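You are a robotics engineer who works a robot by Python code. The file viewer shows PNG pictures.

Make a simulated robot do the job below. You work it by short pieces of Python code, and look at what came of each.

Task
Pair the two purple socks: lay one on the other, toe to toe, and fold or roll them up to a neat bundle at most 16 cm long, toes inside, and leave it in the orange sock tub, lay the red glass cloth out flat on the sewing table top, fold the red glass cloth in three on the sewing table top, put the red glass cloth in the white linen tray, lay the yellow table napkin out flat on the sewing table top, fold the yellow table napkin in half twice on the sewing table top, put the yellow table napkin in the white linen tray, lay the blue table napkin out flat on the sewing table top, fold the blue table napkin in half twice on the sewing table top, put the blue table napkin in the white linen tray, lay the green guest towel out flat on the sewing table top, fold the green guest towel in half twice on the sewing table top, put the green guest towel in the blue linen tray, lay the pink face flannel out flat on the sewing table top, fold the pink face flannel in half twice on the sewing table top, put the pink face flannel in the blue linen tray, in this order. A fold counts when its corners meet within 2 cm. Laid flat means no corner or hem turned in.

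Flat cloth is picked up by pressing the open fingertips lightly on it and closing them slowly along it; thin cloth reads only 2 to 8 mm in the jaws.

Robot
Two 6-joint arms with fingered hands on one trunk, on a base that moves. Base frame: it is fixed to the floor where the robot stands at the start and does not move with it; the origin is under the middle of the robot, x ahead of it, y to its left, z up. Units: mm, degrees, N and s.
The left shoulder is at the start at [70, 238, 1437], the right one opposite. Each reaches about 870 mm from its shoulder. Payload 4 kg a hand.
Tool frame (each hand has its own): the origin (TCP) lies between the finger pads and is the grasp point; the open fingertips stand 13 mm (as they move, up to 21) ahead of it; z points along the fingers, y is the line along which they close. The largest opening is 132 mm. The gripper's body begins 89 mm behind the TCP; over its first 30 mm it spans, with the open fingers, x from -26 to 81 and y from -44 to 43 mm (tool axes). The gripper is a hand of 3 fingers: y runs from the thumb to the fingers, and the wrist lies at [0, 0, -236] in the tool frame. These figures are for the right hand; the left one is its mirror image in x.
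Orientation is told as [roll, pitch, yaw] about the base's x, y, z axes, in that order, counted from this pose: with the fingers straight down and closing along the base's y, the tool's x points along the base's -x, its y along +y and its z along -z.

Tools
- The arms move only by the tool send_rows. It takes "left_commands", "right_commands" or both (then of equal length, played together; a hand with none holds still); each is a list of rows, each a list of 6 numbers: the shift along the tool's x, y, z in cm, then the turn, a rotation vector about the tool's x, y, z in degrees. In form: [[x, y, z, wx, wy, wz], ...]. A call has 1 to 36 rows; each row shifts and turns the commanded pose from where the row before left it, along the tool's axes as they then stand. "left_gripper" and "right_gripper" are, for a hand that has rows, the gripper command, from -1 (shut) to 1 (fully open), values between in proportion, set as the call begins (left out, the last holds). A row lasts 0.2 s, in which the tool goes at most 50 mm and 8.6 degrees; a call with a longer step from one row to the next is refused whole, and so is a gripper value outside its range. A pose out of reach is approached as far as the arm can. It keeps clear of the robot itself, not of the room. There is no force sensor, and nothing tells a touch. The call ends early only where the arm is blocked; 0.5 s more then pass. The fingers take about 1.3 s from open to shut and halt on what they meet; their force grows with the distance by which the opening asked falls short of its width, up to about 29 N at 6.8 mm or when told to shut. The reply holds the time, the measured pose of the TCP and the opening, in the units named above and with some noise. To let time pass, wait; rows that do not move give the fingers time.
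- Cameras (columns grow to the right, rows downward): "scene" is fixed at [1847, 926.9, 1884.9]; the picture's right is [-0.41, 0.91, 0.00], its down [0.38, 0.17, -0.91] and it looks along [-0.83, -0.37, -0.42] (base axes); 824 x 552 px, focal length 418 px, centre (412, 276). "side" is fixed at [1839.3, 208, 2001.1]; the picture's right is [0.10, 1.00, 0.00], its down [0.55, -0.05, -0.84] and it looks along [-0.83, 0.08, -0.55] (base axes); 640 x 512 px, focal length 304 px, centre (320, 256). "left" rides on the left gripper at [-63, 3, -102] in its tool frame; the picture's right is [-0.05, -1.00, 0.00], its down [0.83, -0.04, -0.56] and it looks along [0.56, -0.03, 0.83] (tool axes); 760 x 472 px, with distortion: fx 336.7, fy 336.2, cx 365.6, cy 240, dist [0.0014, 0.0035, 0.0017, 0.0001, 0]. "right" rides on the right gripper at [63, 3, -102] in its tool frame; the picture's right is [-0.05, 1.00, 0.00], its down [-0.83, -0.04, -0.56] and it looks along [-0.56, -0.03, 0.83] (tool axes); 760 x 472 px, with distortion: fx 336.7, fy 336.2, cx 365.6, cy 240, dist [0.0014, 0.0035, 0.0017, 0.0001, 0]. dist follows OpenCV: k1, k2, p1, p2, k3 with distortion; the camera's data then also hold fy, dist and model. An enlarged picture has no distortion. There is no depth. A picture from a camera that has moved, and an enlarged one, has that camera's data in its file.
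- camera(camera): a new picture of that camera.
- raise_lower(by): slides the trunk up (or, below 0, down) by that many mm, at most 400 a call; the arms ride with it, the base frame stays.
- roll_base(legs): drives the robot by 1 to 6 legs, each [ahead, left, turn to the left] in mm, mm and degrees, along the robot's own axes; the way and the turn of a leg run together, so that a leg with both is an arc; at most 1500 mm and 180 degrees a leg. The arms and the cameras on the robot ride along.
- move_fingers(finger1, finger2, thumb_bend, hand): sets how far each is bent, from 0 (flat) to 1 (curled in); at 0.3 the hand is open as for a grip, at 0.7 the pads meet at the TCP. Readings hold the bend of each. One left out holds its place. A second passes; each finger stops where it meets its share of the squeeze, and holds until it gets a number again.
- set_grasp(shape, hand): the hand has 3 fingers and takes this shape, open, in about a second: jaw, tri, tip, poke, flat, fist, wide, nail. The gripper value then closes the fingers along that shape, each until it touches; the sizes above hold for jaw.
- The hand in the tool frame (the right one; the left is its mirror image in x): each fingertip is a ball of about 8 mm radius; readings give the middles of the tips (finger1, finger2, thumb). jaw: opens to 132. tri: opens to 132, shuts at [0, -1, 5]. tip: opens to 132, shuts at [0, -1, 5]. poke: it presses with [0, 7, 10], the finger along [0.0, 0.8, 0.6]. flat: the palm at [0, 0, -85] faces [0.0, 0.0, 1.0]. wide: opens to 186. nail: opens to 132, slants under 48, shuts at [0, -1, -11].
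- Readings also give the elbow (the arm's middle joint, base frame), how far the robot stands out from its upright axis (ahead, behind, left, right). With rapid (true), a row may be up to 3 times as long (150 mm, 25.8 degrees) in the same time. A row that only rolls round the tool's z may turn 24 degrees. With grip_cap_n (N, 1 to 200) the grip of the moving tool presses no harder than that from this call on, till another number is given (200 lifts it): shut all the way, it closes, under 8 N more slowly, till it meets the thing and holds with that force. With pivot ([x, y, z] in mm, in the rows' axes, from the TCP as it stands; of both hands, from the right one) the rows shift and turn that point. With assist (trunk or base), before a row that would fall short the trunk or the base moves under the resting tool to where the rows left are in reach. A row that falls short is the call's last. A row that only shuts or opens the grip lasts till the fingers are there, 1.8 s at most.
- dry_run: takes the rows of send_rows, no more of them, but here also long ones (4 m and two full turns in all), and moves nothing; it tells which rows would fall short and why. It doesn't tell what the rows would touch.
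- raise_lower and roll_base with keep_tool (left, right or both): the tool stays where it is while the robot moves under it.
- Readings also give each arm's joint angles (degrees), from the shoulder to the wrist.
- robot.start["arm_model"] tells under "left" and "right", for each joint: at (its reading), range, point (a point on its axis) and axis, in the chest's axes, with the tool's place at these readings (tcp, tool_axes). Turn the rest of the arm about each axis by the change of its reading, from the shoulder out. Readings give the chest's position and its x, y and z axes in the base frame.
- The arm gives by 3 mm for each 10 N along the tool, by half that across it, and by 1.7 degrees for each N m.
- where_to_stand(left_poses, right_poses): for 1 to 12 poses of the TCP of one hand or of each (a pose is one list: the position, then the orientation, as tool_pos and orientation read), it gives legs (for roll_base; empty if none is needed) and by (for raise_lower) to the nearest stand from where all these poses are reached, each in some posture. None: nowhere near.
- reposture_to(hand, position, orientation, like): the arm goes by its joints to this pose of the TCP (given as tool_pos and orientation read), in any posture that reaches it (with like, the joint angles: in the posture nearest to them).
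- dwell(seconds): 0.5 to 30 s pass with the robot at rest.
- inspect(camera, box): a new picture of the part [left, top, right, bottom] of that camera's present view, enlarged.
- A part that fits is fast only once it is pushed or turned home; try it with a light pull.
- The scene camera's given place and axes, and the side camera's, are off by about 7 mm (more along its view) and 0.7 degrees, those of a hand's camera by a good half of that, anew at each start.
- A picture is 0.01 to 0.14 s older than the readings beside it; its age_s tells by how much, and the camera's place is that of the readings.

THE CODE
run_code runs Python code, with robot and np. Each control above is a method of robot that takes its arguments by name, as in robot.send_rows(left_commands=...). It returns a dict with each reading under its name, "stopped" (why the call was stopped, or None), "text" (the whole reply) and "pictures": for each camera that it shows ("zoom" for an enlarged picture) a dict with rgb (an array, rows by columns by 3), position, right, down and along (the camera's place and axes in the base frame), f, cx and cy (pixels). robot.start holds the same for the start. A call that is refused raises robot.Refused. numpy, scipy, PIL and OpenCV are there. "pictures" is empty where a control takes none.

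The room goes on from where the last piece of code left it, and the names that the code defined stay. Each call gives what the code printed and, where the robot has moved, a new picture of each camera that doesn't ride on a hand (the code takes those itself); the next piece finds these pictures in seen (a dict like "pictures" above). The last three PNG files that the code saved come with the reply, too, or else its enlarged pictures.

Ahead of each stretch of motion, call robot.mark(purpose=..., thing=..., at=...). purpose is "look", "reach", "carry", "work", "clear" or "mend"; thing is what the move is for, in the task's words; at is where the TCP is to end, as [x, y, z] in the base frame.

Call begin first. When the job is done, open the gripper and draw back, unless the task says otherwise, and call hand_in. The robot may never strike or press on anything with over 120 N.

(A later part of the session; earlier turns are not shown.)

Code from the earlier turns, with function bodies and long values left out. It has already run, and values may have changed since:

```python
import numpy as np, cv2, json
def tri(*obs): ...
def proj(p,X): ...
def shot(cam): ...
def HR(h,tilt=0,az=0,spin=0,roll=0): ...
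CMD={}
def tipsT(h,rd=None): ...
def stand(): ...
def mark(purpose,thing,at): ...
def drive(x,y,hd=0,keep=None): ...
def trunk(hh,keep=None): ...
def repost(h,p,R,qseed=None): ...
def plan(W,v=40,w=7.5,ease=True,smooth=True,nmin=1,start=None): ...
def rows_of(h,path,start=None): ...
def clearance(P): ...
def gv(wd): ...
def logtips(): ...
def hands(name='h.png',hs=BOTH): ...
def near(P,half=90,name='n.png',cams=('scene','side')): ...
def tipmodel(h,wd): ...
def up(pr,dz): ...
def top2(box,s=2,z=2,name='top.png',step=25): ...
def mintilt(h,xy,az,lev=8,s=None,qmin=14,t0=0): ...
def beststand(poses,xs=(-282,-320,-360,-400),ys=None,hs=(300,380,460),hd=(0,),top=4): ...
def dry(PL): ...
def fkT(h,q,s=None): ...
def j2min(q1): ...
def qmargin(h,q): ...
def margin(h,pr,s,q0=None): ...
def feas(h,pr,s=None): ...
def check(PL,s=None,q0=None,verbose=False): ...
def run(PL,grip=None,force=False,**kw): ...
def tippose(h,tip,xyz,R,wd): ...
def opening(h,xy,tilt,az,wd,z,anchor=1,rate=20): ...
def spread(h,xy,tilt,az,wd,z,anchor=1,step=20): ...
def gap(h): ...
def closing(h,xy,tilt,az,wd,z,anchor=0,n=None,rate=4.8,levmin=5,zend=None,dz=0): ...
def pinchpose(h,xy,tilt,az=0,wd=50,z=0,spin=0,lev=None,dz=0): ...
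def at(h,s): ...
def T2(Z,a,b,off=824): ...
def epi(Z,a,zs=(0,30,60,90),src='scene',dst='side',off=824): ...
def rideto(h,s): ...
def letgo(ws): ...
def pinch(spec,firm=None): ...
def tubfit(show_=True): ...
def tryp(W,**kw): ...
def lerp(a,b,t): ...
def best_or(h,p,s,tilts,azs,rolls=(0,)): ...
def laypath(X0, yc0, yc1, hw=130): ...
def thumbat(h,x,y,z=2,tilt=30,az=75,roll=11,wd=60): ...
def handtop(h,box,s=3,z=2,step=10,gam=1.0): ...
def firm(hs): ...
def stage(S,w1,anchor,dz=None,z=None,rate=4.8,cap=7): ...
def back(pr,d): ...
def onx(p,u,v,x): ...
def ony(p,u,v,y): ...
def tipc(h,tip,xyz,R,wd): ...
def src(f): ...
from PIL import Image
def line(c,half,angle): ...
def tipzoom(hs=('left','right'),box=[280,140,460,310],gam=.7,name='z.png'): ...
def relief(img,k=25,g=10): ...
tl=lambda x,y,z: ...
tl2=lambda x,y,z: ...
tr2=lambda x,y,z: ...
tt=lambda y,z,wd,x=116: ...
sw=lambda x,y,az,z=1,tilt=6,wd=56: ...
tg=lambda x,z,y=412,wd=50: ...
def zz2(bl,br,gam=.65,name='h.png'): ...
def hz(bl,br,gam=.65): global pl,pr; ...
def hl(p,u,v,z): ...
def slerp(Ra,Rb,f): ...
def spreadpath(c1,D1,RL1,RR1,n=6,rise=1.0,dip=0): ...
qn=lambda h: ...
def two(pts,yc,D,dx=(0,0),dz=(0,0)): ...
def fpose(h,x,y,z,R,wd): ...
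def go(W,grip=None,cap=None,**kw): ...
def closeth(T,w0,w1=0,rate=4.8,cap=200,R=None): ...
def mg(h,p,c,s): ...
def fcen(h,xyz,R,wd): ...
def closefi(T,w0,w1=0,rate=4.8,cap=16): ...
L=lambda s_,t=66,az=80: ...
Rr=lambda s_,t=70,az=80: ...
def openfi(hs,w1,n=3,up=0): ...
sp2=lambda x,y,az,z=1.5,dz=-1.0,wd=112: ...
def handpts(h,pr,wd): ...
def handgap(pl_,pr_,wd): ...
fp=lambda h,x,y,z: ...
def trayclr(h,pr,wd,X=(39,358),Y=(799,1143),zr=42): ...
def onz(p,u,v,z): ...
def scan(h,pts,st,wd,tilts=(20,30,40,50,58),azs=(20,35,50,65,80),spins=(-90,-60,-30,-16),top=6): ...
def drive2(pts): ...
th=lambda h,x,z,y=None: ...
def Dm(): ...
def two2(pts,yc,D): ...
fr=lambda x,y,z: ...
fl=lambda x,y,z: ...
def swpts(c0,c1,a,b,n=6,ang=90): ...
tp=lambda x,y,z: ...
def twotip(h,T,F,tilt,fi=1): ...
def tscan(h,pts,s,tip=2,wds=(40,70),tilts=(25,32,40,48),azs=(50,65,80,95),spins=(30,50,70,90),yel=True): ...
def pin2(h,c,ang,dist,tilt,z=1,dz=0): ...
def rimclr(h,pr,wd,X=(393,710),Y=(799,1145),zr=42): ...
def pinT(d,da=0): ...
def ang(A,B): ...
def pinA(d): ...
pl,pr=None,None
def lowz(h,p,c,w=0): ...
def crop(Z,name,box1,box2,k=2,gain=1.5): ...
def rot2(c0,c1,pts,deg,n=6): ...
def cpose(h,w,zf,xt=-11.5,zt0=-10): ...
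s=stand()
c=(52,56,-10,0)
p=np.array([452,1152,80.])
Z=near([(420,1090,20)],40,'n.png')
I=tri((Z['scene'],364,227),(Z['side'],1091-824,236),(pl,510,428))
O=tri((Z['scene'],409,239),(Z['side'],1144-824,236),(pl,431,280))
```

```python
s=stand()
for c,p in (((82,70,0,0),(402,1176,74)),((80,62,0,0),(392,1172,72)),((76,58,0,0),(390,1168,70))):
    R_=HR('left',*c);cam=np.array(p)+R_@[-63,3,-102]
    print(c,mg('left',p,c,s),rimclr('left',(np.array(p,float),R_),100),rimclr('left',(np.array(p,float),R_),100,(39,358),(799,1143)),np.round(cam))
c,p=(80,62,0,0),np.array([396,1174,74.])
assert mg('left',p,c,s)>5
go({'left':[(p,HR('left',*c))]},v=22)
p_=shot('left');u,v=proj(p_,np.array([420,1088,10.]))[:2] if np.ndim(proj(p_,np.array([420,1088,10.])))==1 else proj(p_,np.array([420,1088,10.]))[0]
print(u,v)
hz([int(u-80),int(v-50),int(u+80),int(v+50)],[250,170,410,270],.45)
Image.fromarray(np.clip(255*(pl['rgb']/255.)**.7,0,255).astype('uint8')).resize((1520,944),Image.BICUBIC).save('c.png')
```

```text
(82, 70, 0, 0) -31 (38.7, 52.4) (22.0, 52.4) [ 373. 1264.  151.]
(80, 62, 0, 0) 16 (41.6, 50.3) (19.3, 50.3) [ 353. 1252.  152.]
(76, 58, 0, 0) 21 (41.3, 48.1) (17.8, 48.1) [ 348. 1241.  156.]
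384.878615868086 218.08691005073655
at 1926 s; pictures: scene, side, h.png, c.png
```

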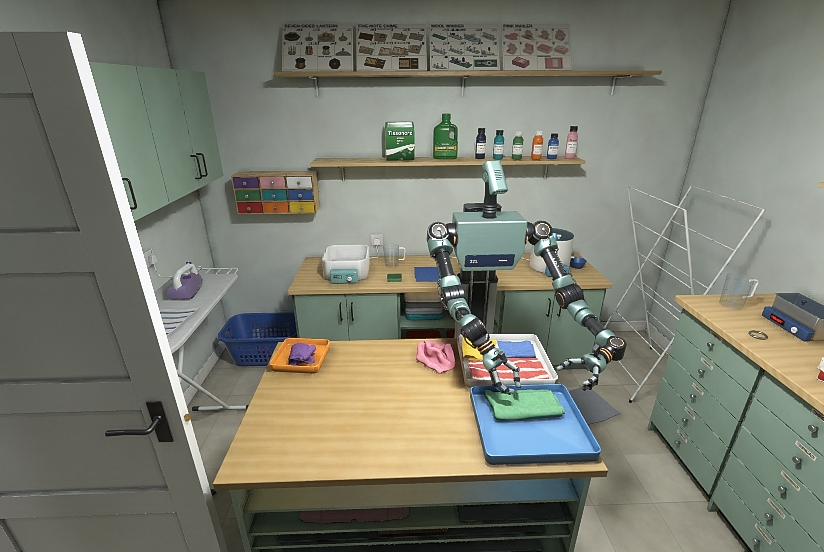

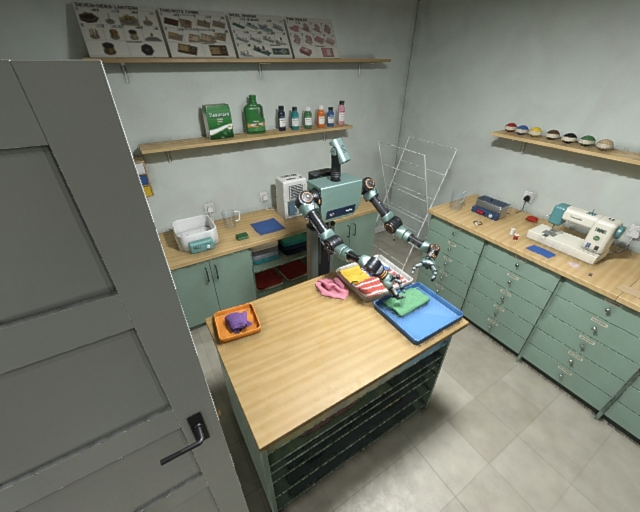

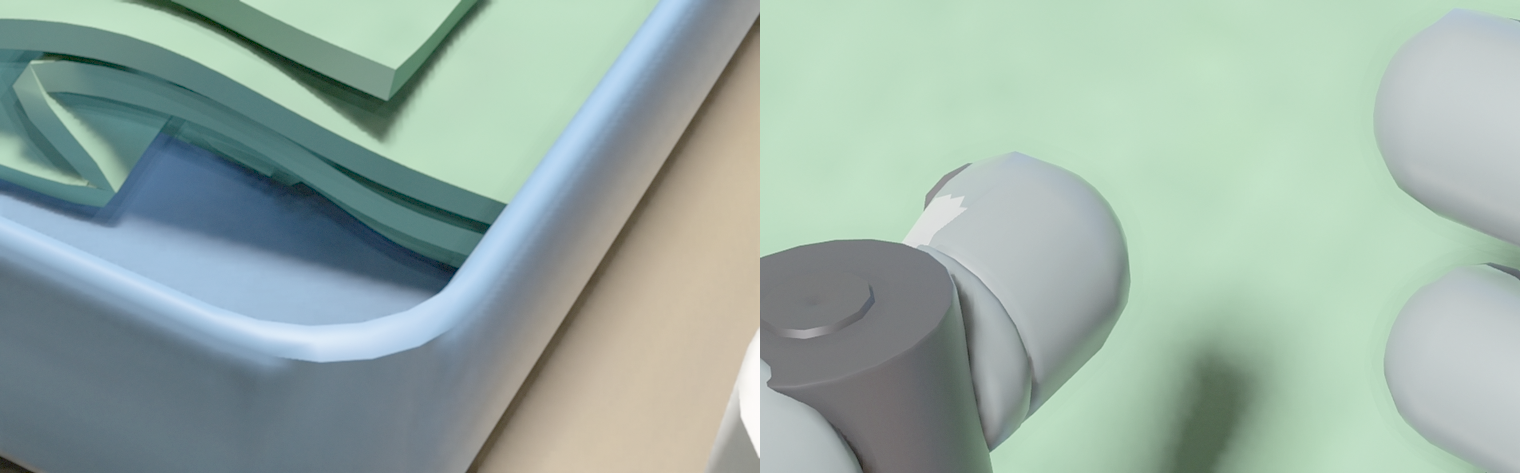

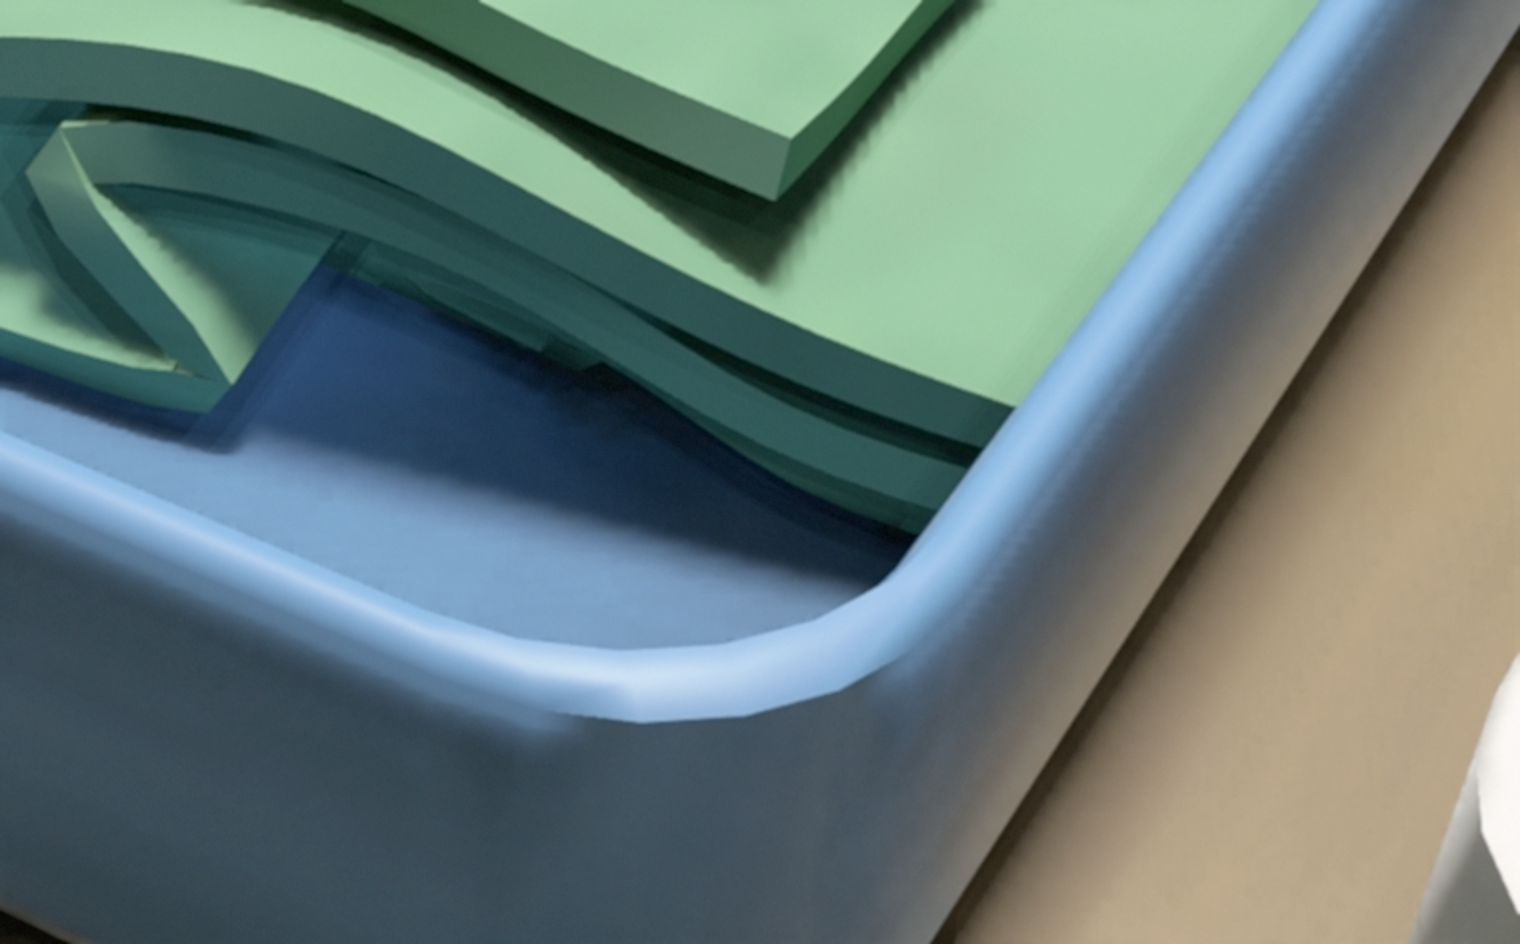

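```python
print([np.round(onz(pl,294,186,z),1) for z in (4,6)], np.round(onz(pl,200,143,8),1), np.round(onz(pl,103,206,4),1), np.round(onz(pl,160,137,4),1))
u,v=304+294*160/760,168+186*100/473
hz([int(u-32),int(v-20),int(u+32),int(v+20)],[250,170,410,270],.4)
a=pl['rgb'].astype(float);a=(a-a.min())/(np.percentile(a,90)-a.min())
Image.fromarray(np.clip(255*a,0,255).astype('uint8')).resize((1140,708),Image.BICUBIC).save('c.png')
```

```text
[array([ 439.6, 1077.8,    4. ]), array([ 438.4, 1080.1,    6. ])] [ 454.3 1080.9    8. ] [ 461.  1097.2    4. ] [ 463.  1078.3    4. ]
at 1926 s; pictures: h.png, c.png
```

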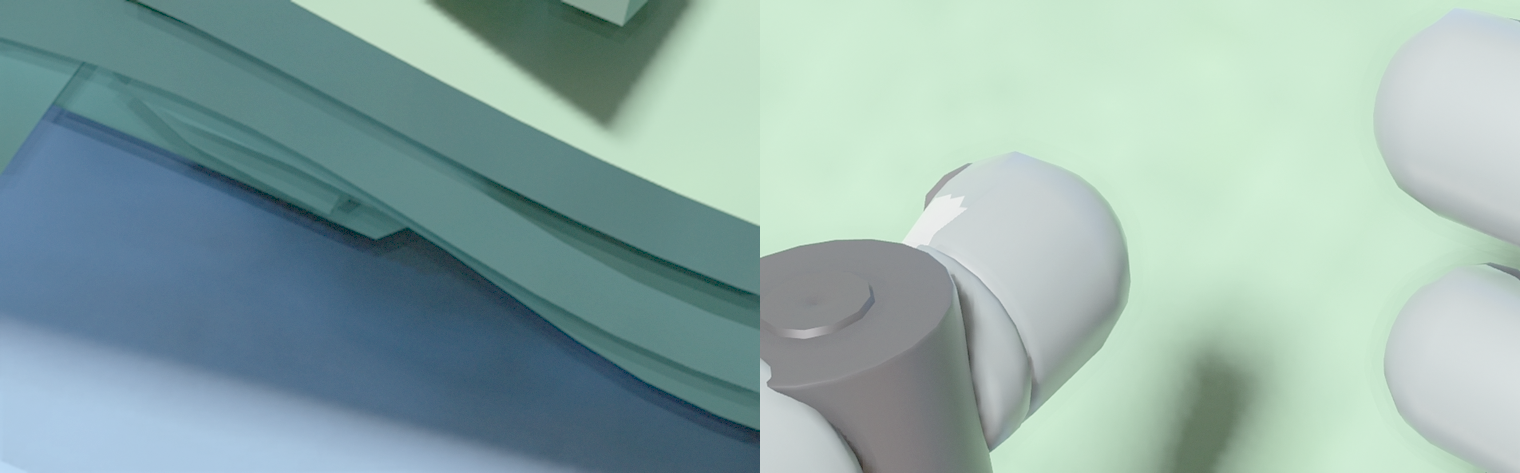

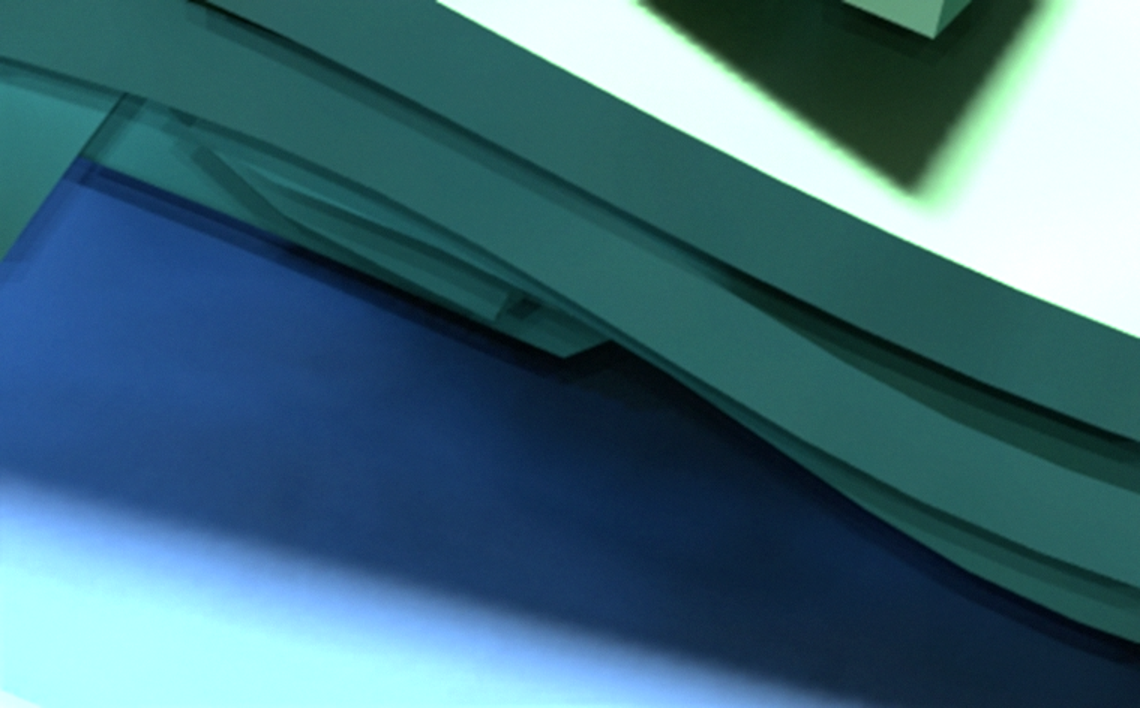

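```python
print(np.round(onz(pl,759,427,4),1))
s=stand()
for c,p in (((80,56,-14,0),(440,1180,78)),((78,50,-20,0),(445,1180,80)),((78,44,-25,0),(450,1185,84))):
    R_=HR('left',*c);cam=np.array(p)+R_@[-63,3,-102]
    print(c,mg('left',p,c,s),rimclr('left',(np.array(p,float),R_),100),np.round(cam))
c,p=(78,52,-18,0),np.array([444,1182,82.])
assert mg('left',p,c,s)>4 and rimclr('left',(p,HR('left',*c)),100)[0]>6
go({'left':[(p,HR('left',*c))]},v=20)
p_=shot('left');u,v=proj(p_,np.array([412,1084,10.]))[:2];print(u,v)
hz([int(u-48),int(v-30),int(u+48),int(v+30)],[250,170,410,270],.45)
a=pl['rgb'].astype(float);a=(a-a.min())/(np.percentile(a,80)-a.min())
Image.fromarray(np.clip(255*a,0,255).astype('uint8')).resize((1140,708),Image.BICUBIC).save('c.png')
```

```text
[ 413.2 1081.5    4. ]
(80, 56, -14, 0) 8 (39.3, 42.8) [ 405. 1265.  155.]
(78, 50, -20, 0) 19 (47.0, 39.5) [ 407. 1263.  158.]
(78, 44, -25, 0) 23 (55.6, 39.3) [ 407. 1267.  160.]
448.0478912902166 283.49074245491215
at 1927 s; pictures: scene, side, h.png, c.png
```

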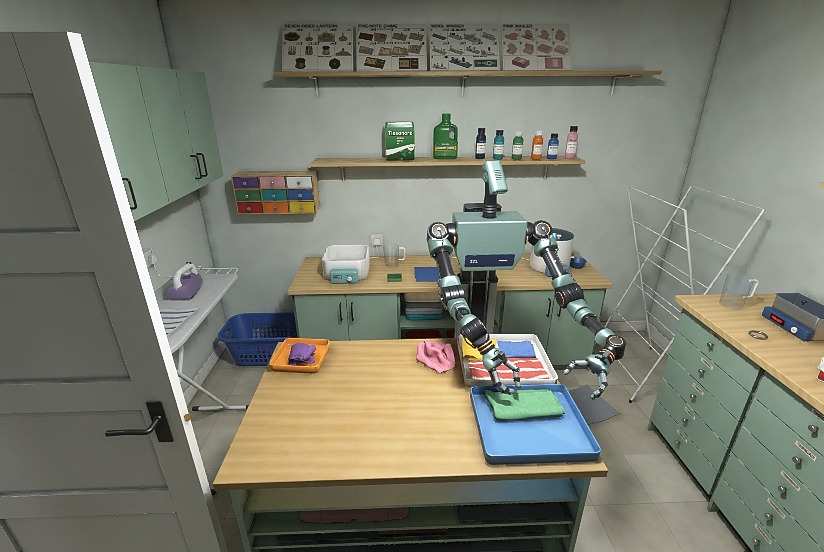

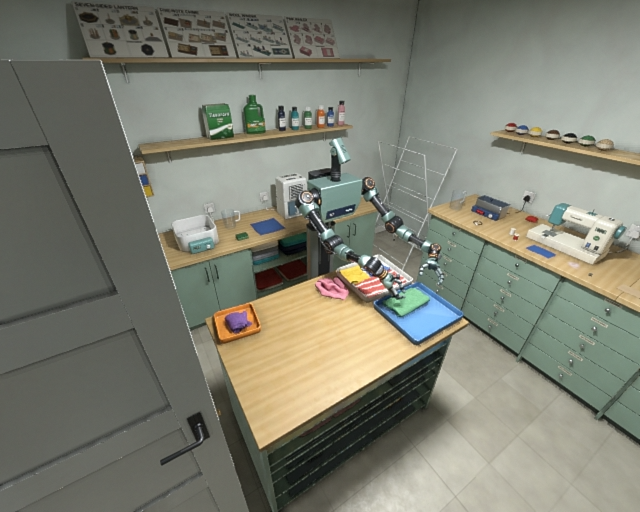

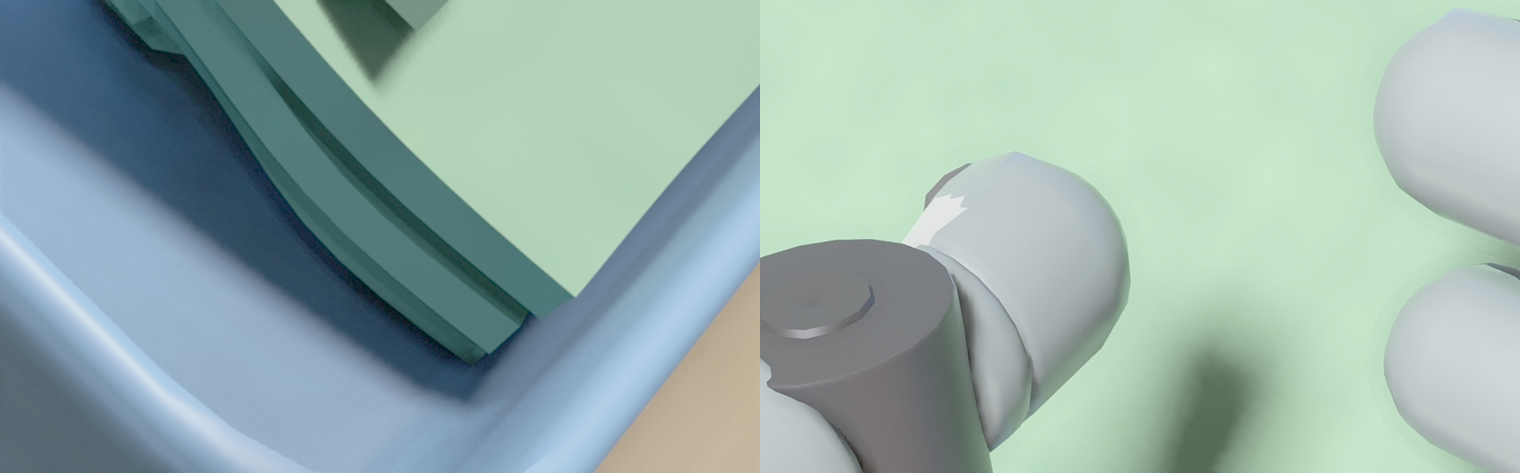

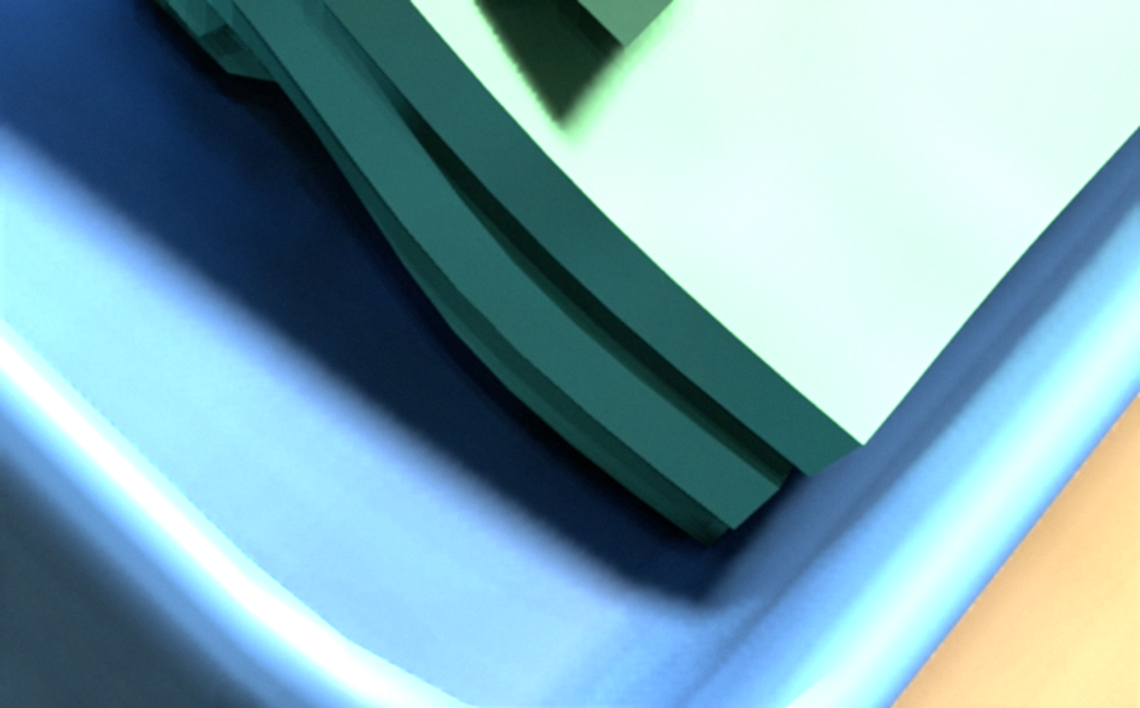

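```python
import cv2
from PIL import ImageDraw
def prof(p,y,box=(385,575,0,70),s=6,name='c.png',gam=.6):
    xs=np.arange(box[0],box[1],1/s);zs=np.arange(box[3],box[2],-1/s)
    X,Zz=np.meshgrid(xs,zs);P=np.stack([X,np.full_like(X,y),Zz],-1).reshape(-1,3)-p['position']
    u=(P@p['right'])/(P@p['along'])*p['f']+p['cx'];v=(P@p['down'])/(P@p['along'])*p['f']+p['cy']
    im=cv2.remap(p['rgb'],u.reshape(X.shape).astype('f4'),v.reshape(X.shape).astype('f4'),cv2.INTER_CUBIC)
    im=Image.fromarray(np.clip(255*(im/255.)**gam,0,255).astype('uint8'));d=ImageDraw.Draw(im)
    for x in range(int(np.ceil(box[0]/10)*10),box[1],10):
        for z in range(int(np.ceil(box[2]/10)*10),box[3],10): d.point([((x-box[0])*s+a,(box[3]-z)*s+b) for a in(-1,0,1) for b in(-1,0,1)],fill=(255,0,0))
        if x%20==0: d.text(((x-box[0])*s,0),str(x),fill=(0,0,0))
    for z in range(int(np.ceil(box[2]/10)*10),box[3],10): d.text((0,(box[3]-z)*s-10),str(z),fill=(0,0,0))
    im.save(name)
hz([230,100,530,330],[250,170,410,270],1)
prof(pl,1088,(385,585,-10,70),7)
top2((380,600,1000,1150),4,36,'top.png',20)
```

```text
at 1927 s; pictures: h.png, c.png, top.png
```

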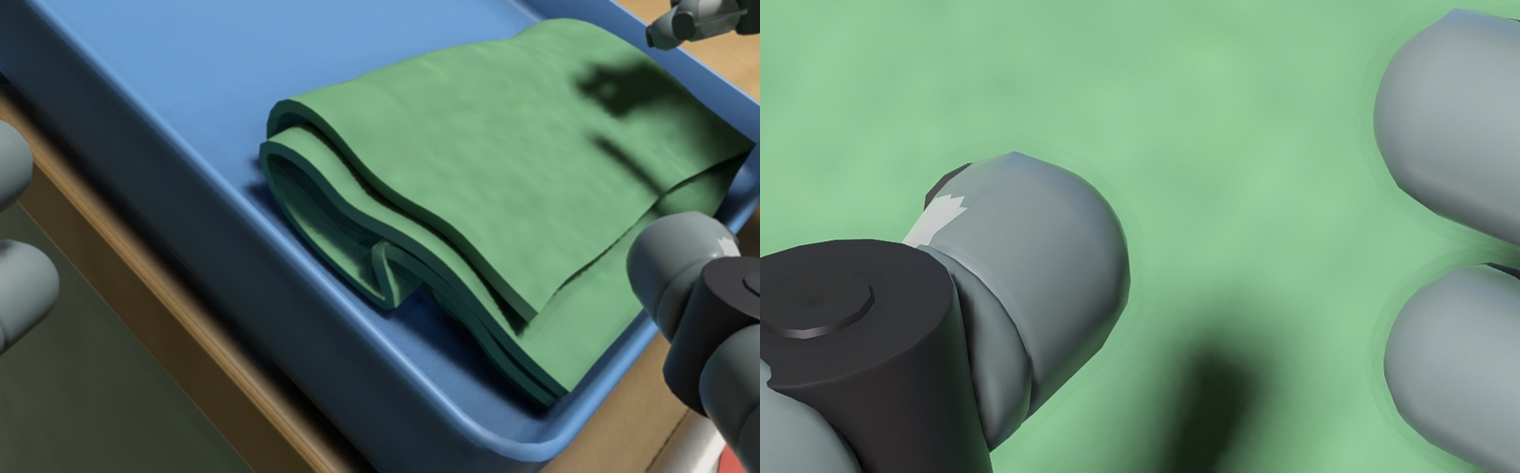

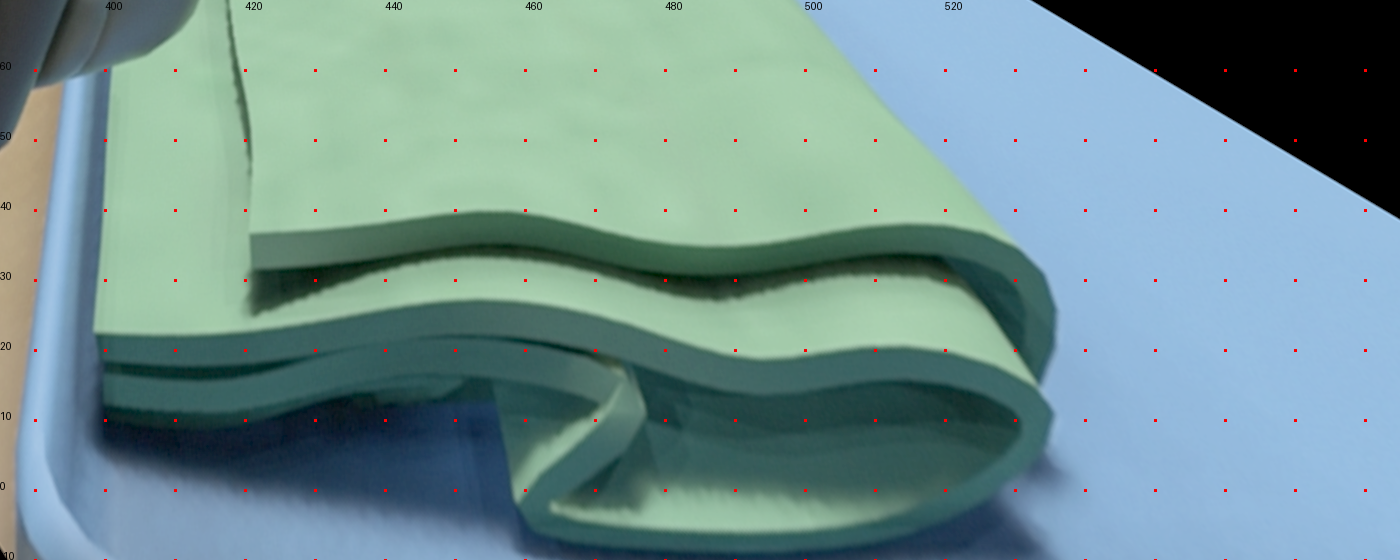

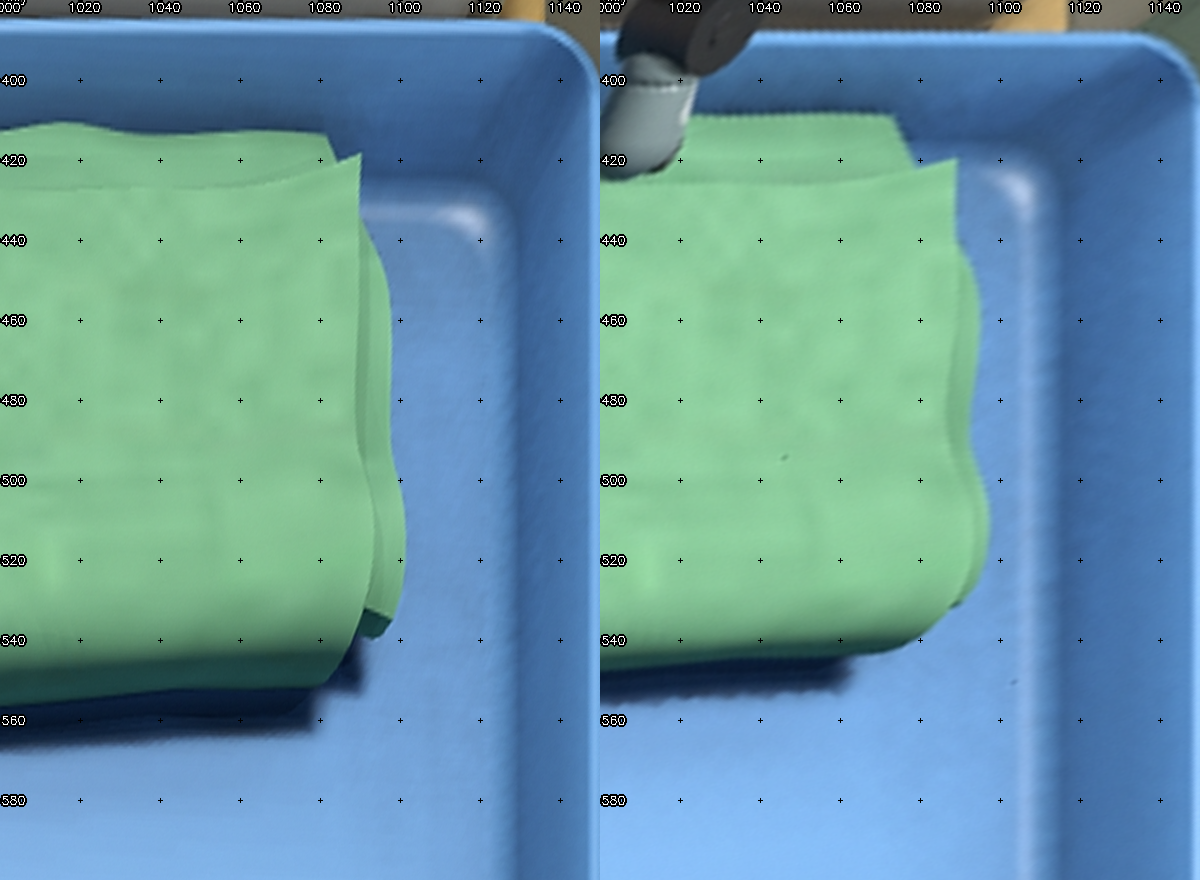

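```python
mark('mend','green guest towel',[430,1068,45])
RL=HR('left',47,48,-20)
print([rimclr('left',fl(x,1070,32),20)[0] for x in (452,428)])
go({'left':[(np.array([448,1140,92.]),HR('left',62,50,-20)),fl(454,1085,66),fl(454,1071,46)]},grip={'left':20},v=[24,22,16])
go({'left':[fl(453,1071,33)]},v=7)
print(np.round(tipsT('left')[1],1))
go({'left':[fl(443,1071,32)]},v=4)
print(np.round(tipsT('left')[1],1))
top2((380,600,1000,1150),4,36,'top.png',20);hands('h.png',['left'])
```

```text
[23.7, 15.5]
[ 450.2 1072.4   41.9]
[ 442.3 1072.2   42.1]
at 1932 s; pictures: scene, side, top.png, h.png
```

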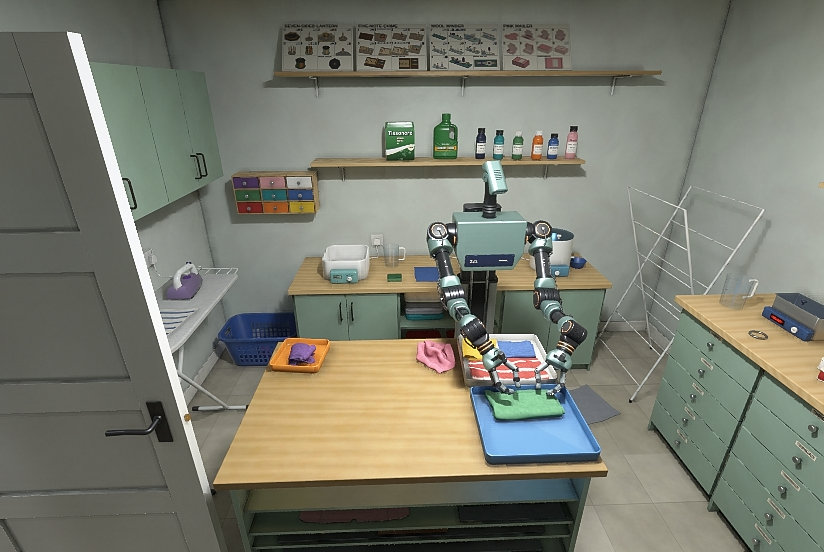

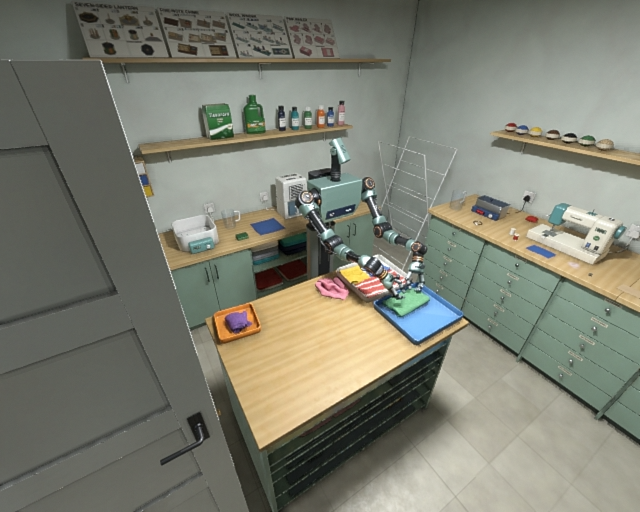

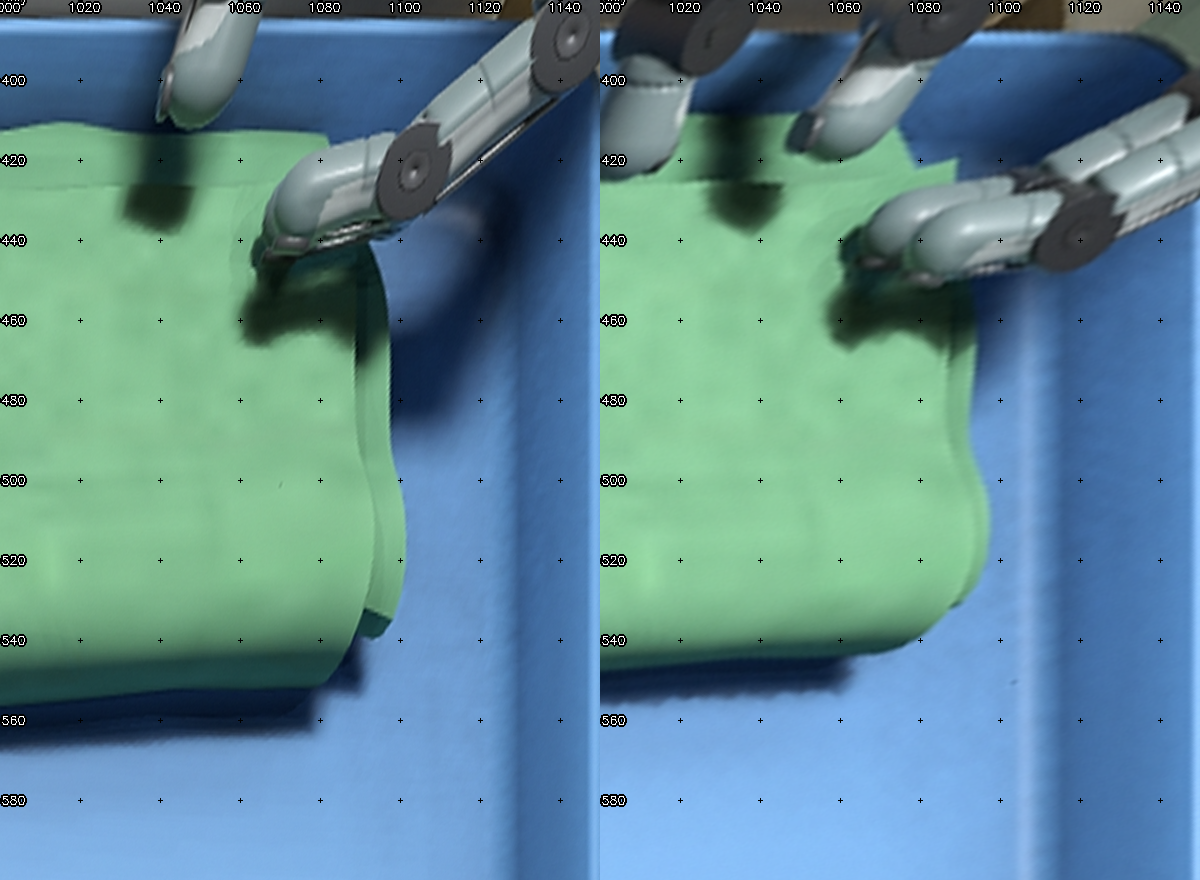

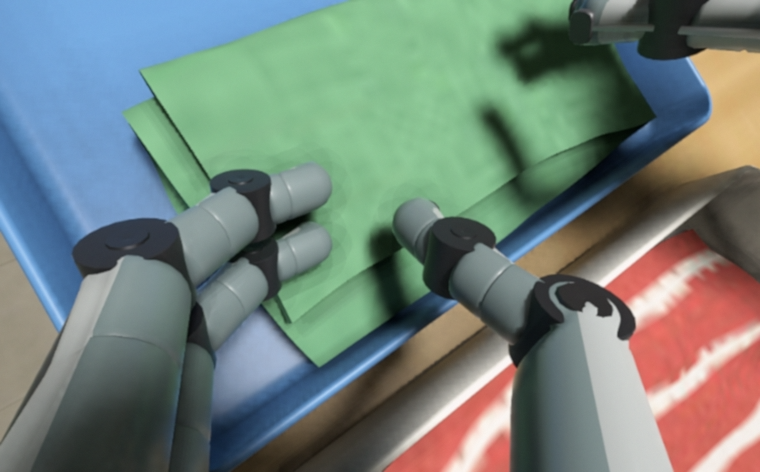

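```python
go({'left':[fl(446,1071,28),fl(436,1071,27)]},v=4)
print(np.round(tipsT('left')[1],1))
top2((380,600,1000,1150),4,36,'top.png',20);hands('h.png',['left'])
```

```text
[ 434.9 1072.2   36.2]
at 1933 s; pictures: scene, side, top.png, h.png
```

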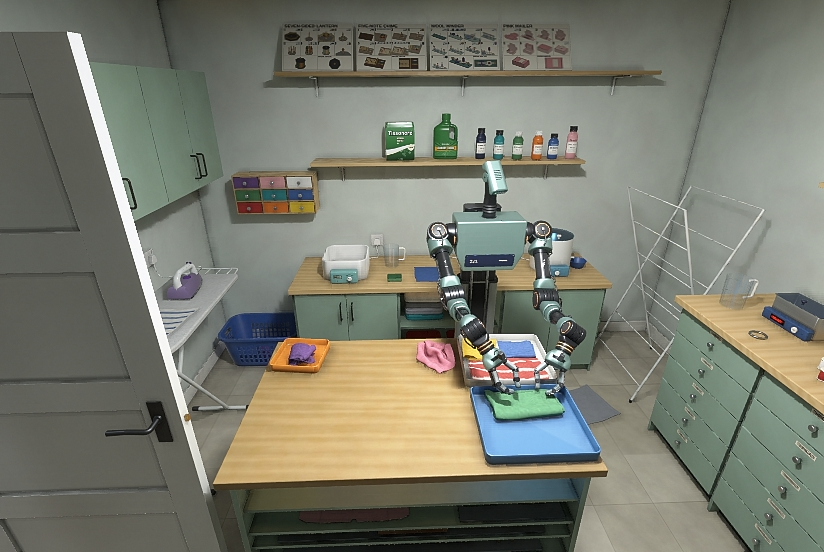

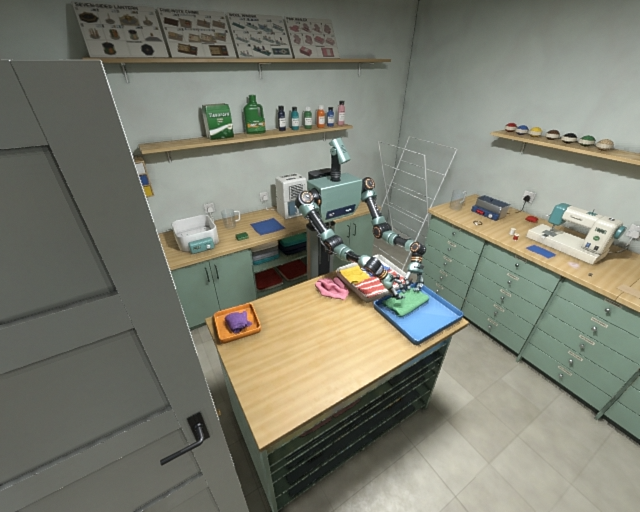

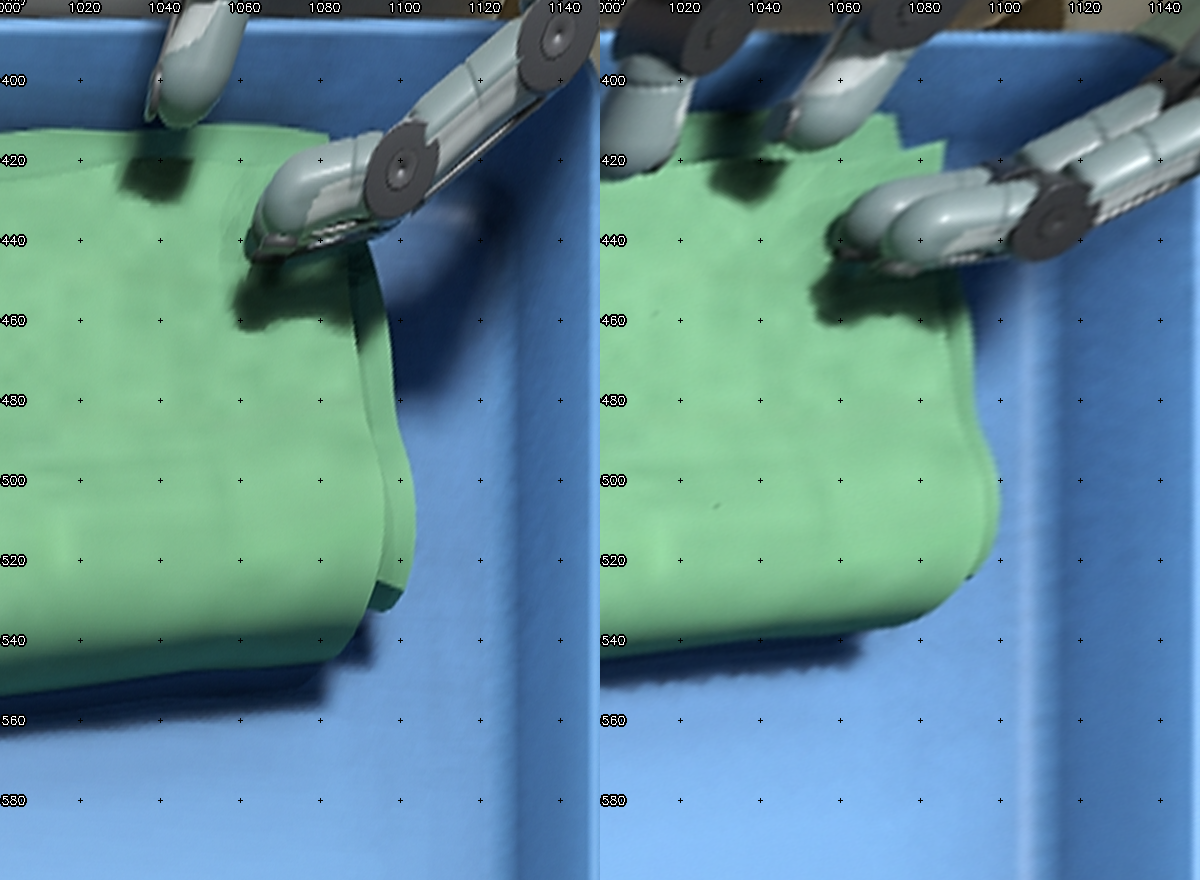

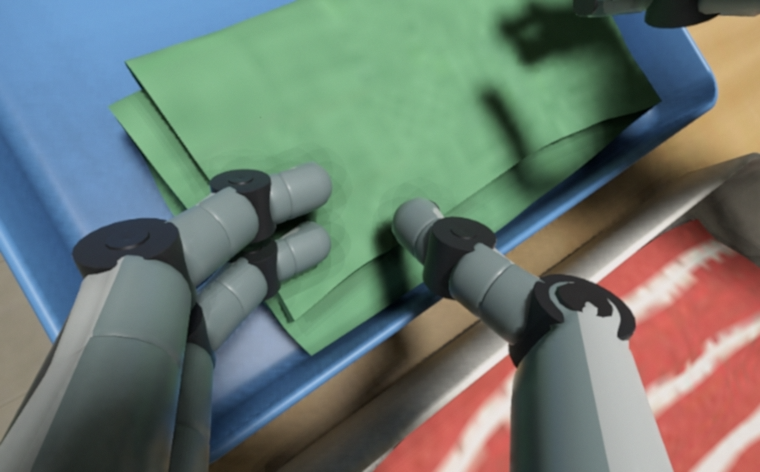

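```python
print(rimclr('left',fl(425,1071,27),20))
go({'left':[fl(425,1071,27)]},v=4)
c,p=(62,54,-14,0),np.array([440,1150,88.])
go({'left':[fl(425,1072,42),fl(434,1105,72),(p,HR('left',*c))]},grip=None,v=[8,22,22])
run({'left':[CMD['left']]*2},grip={'left':90})
p_=shot('left');u,v=proj(p_,np.array([440,1088,15.]))[:2]
hz([int(u-110),int(v-70),int(u+110),int(v+70)],[250,170,410,270],.7)
Z=near([(420,1090,20)],40,'n.png')
top2((380,720,790,1160),2.2,22,'top.png',25)
```

```text
(9.9, 26.0)
at 1938 s; pictures: scene, side, h.png, n.png, top.png
```

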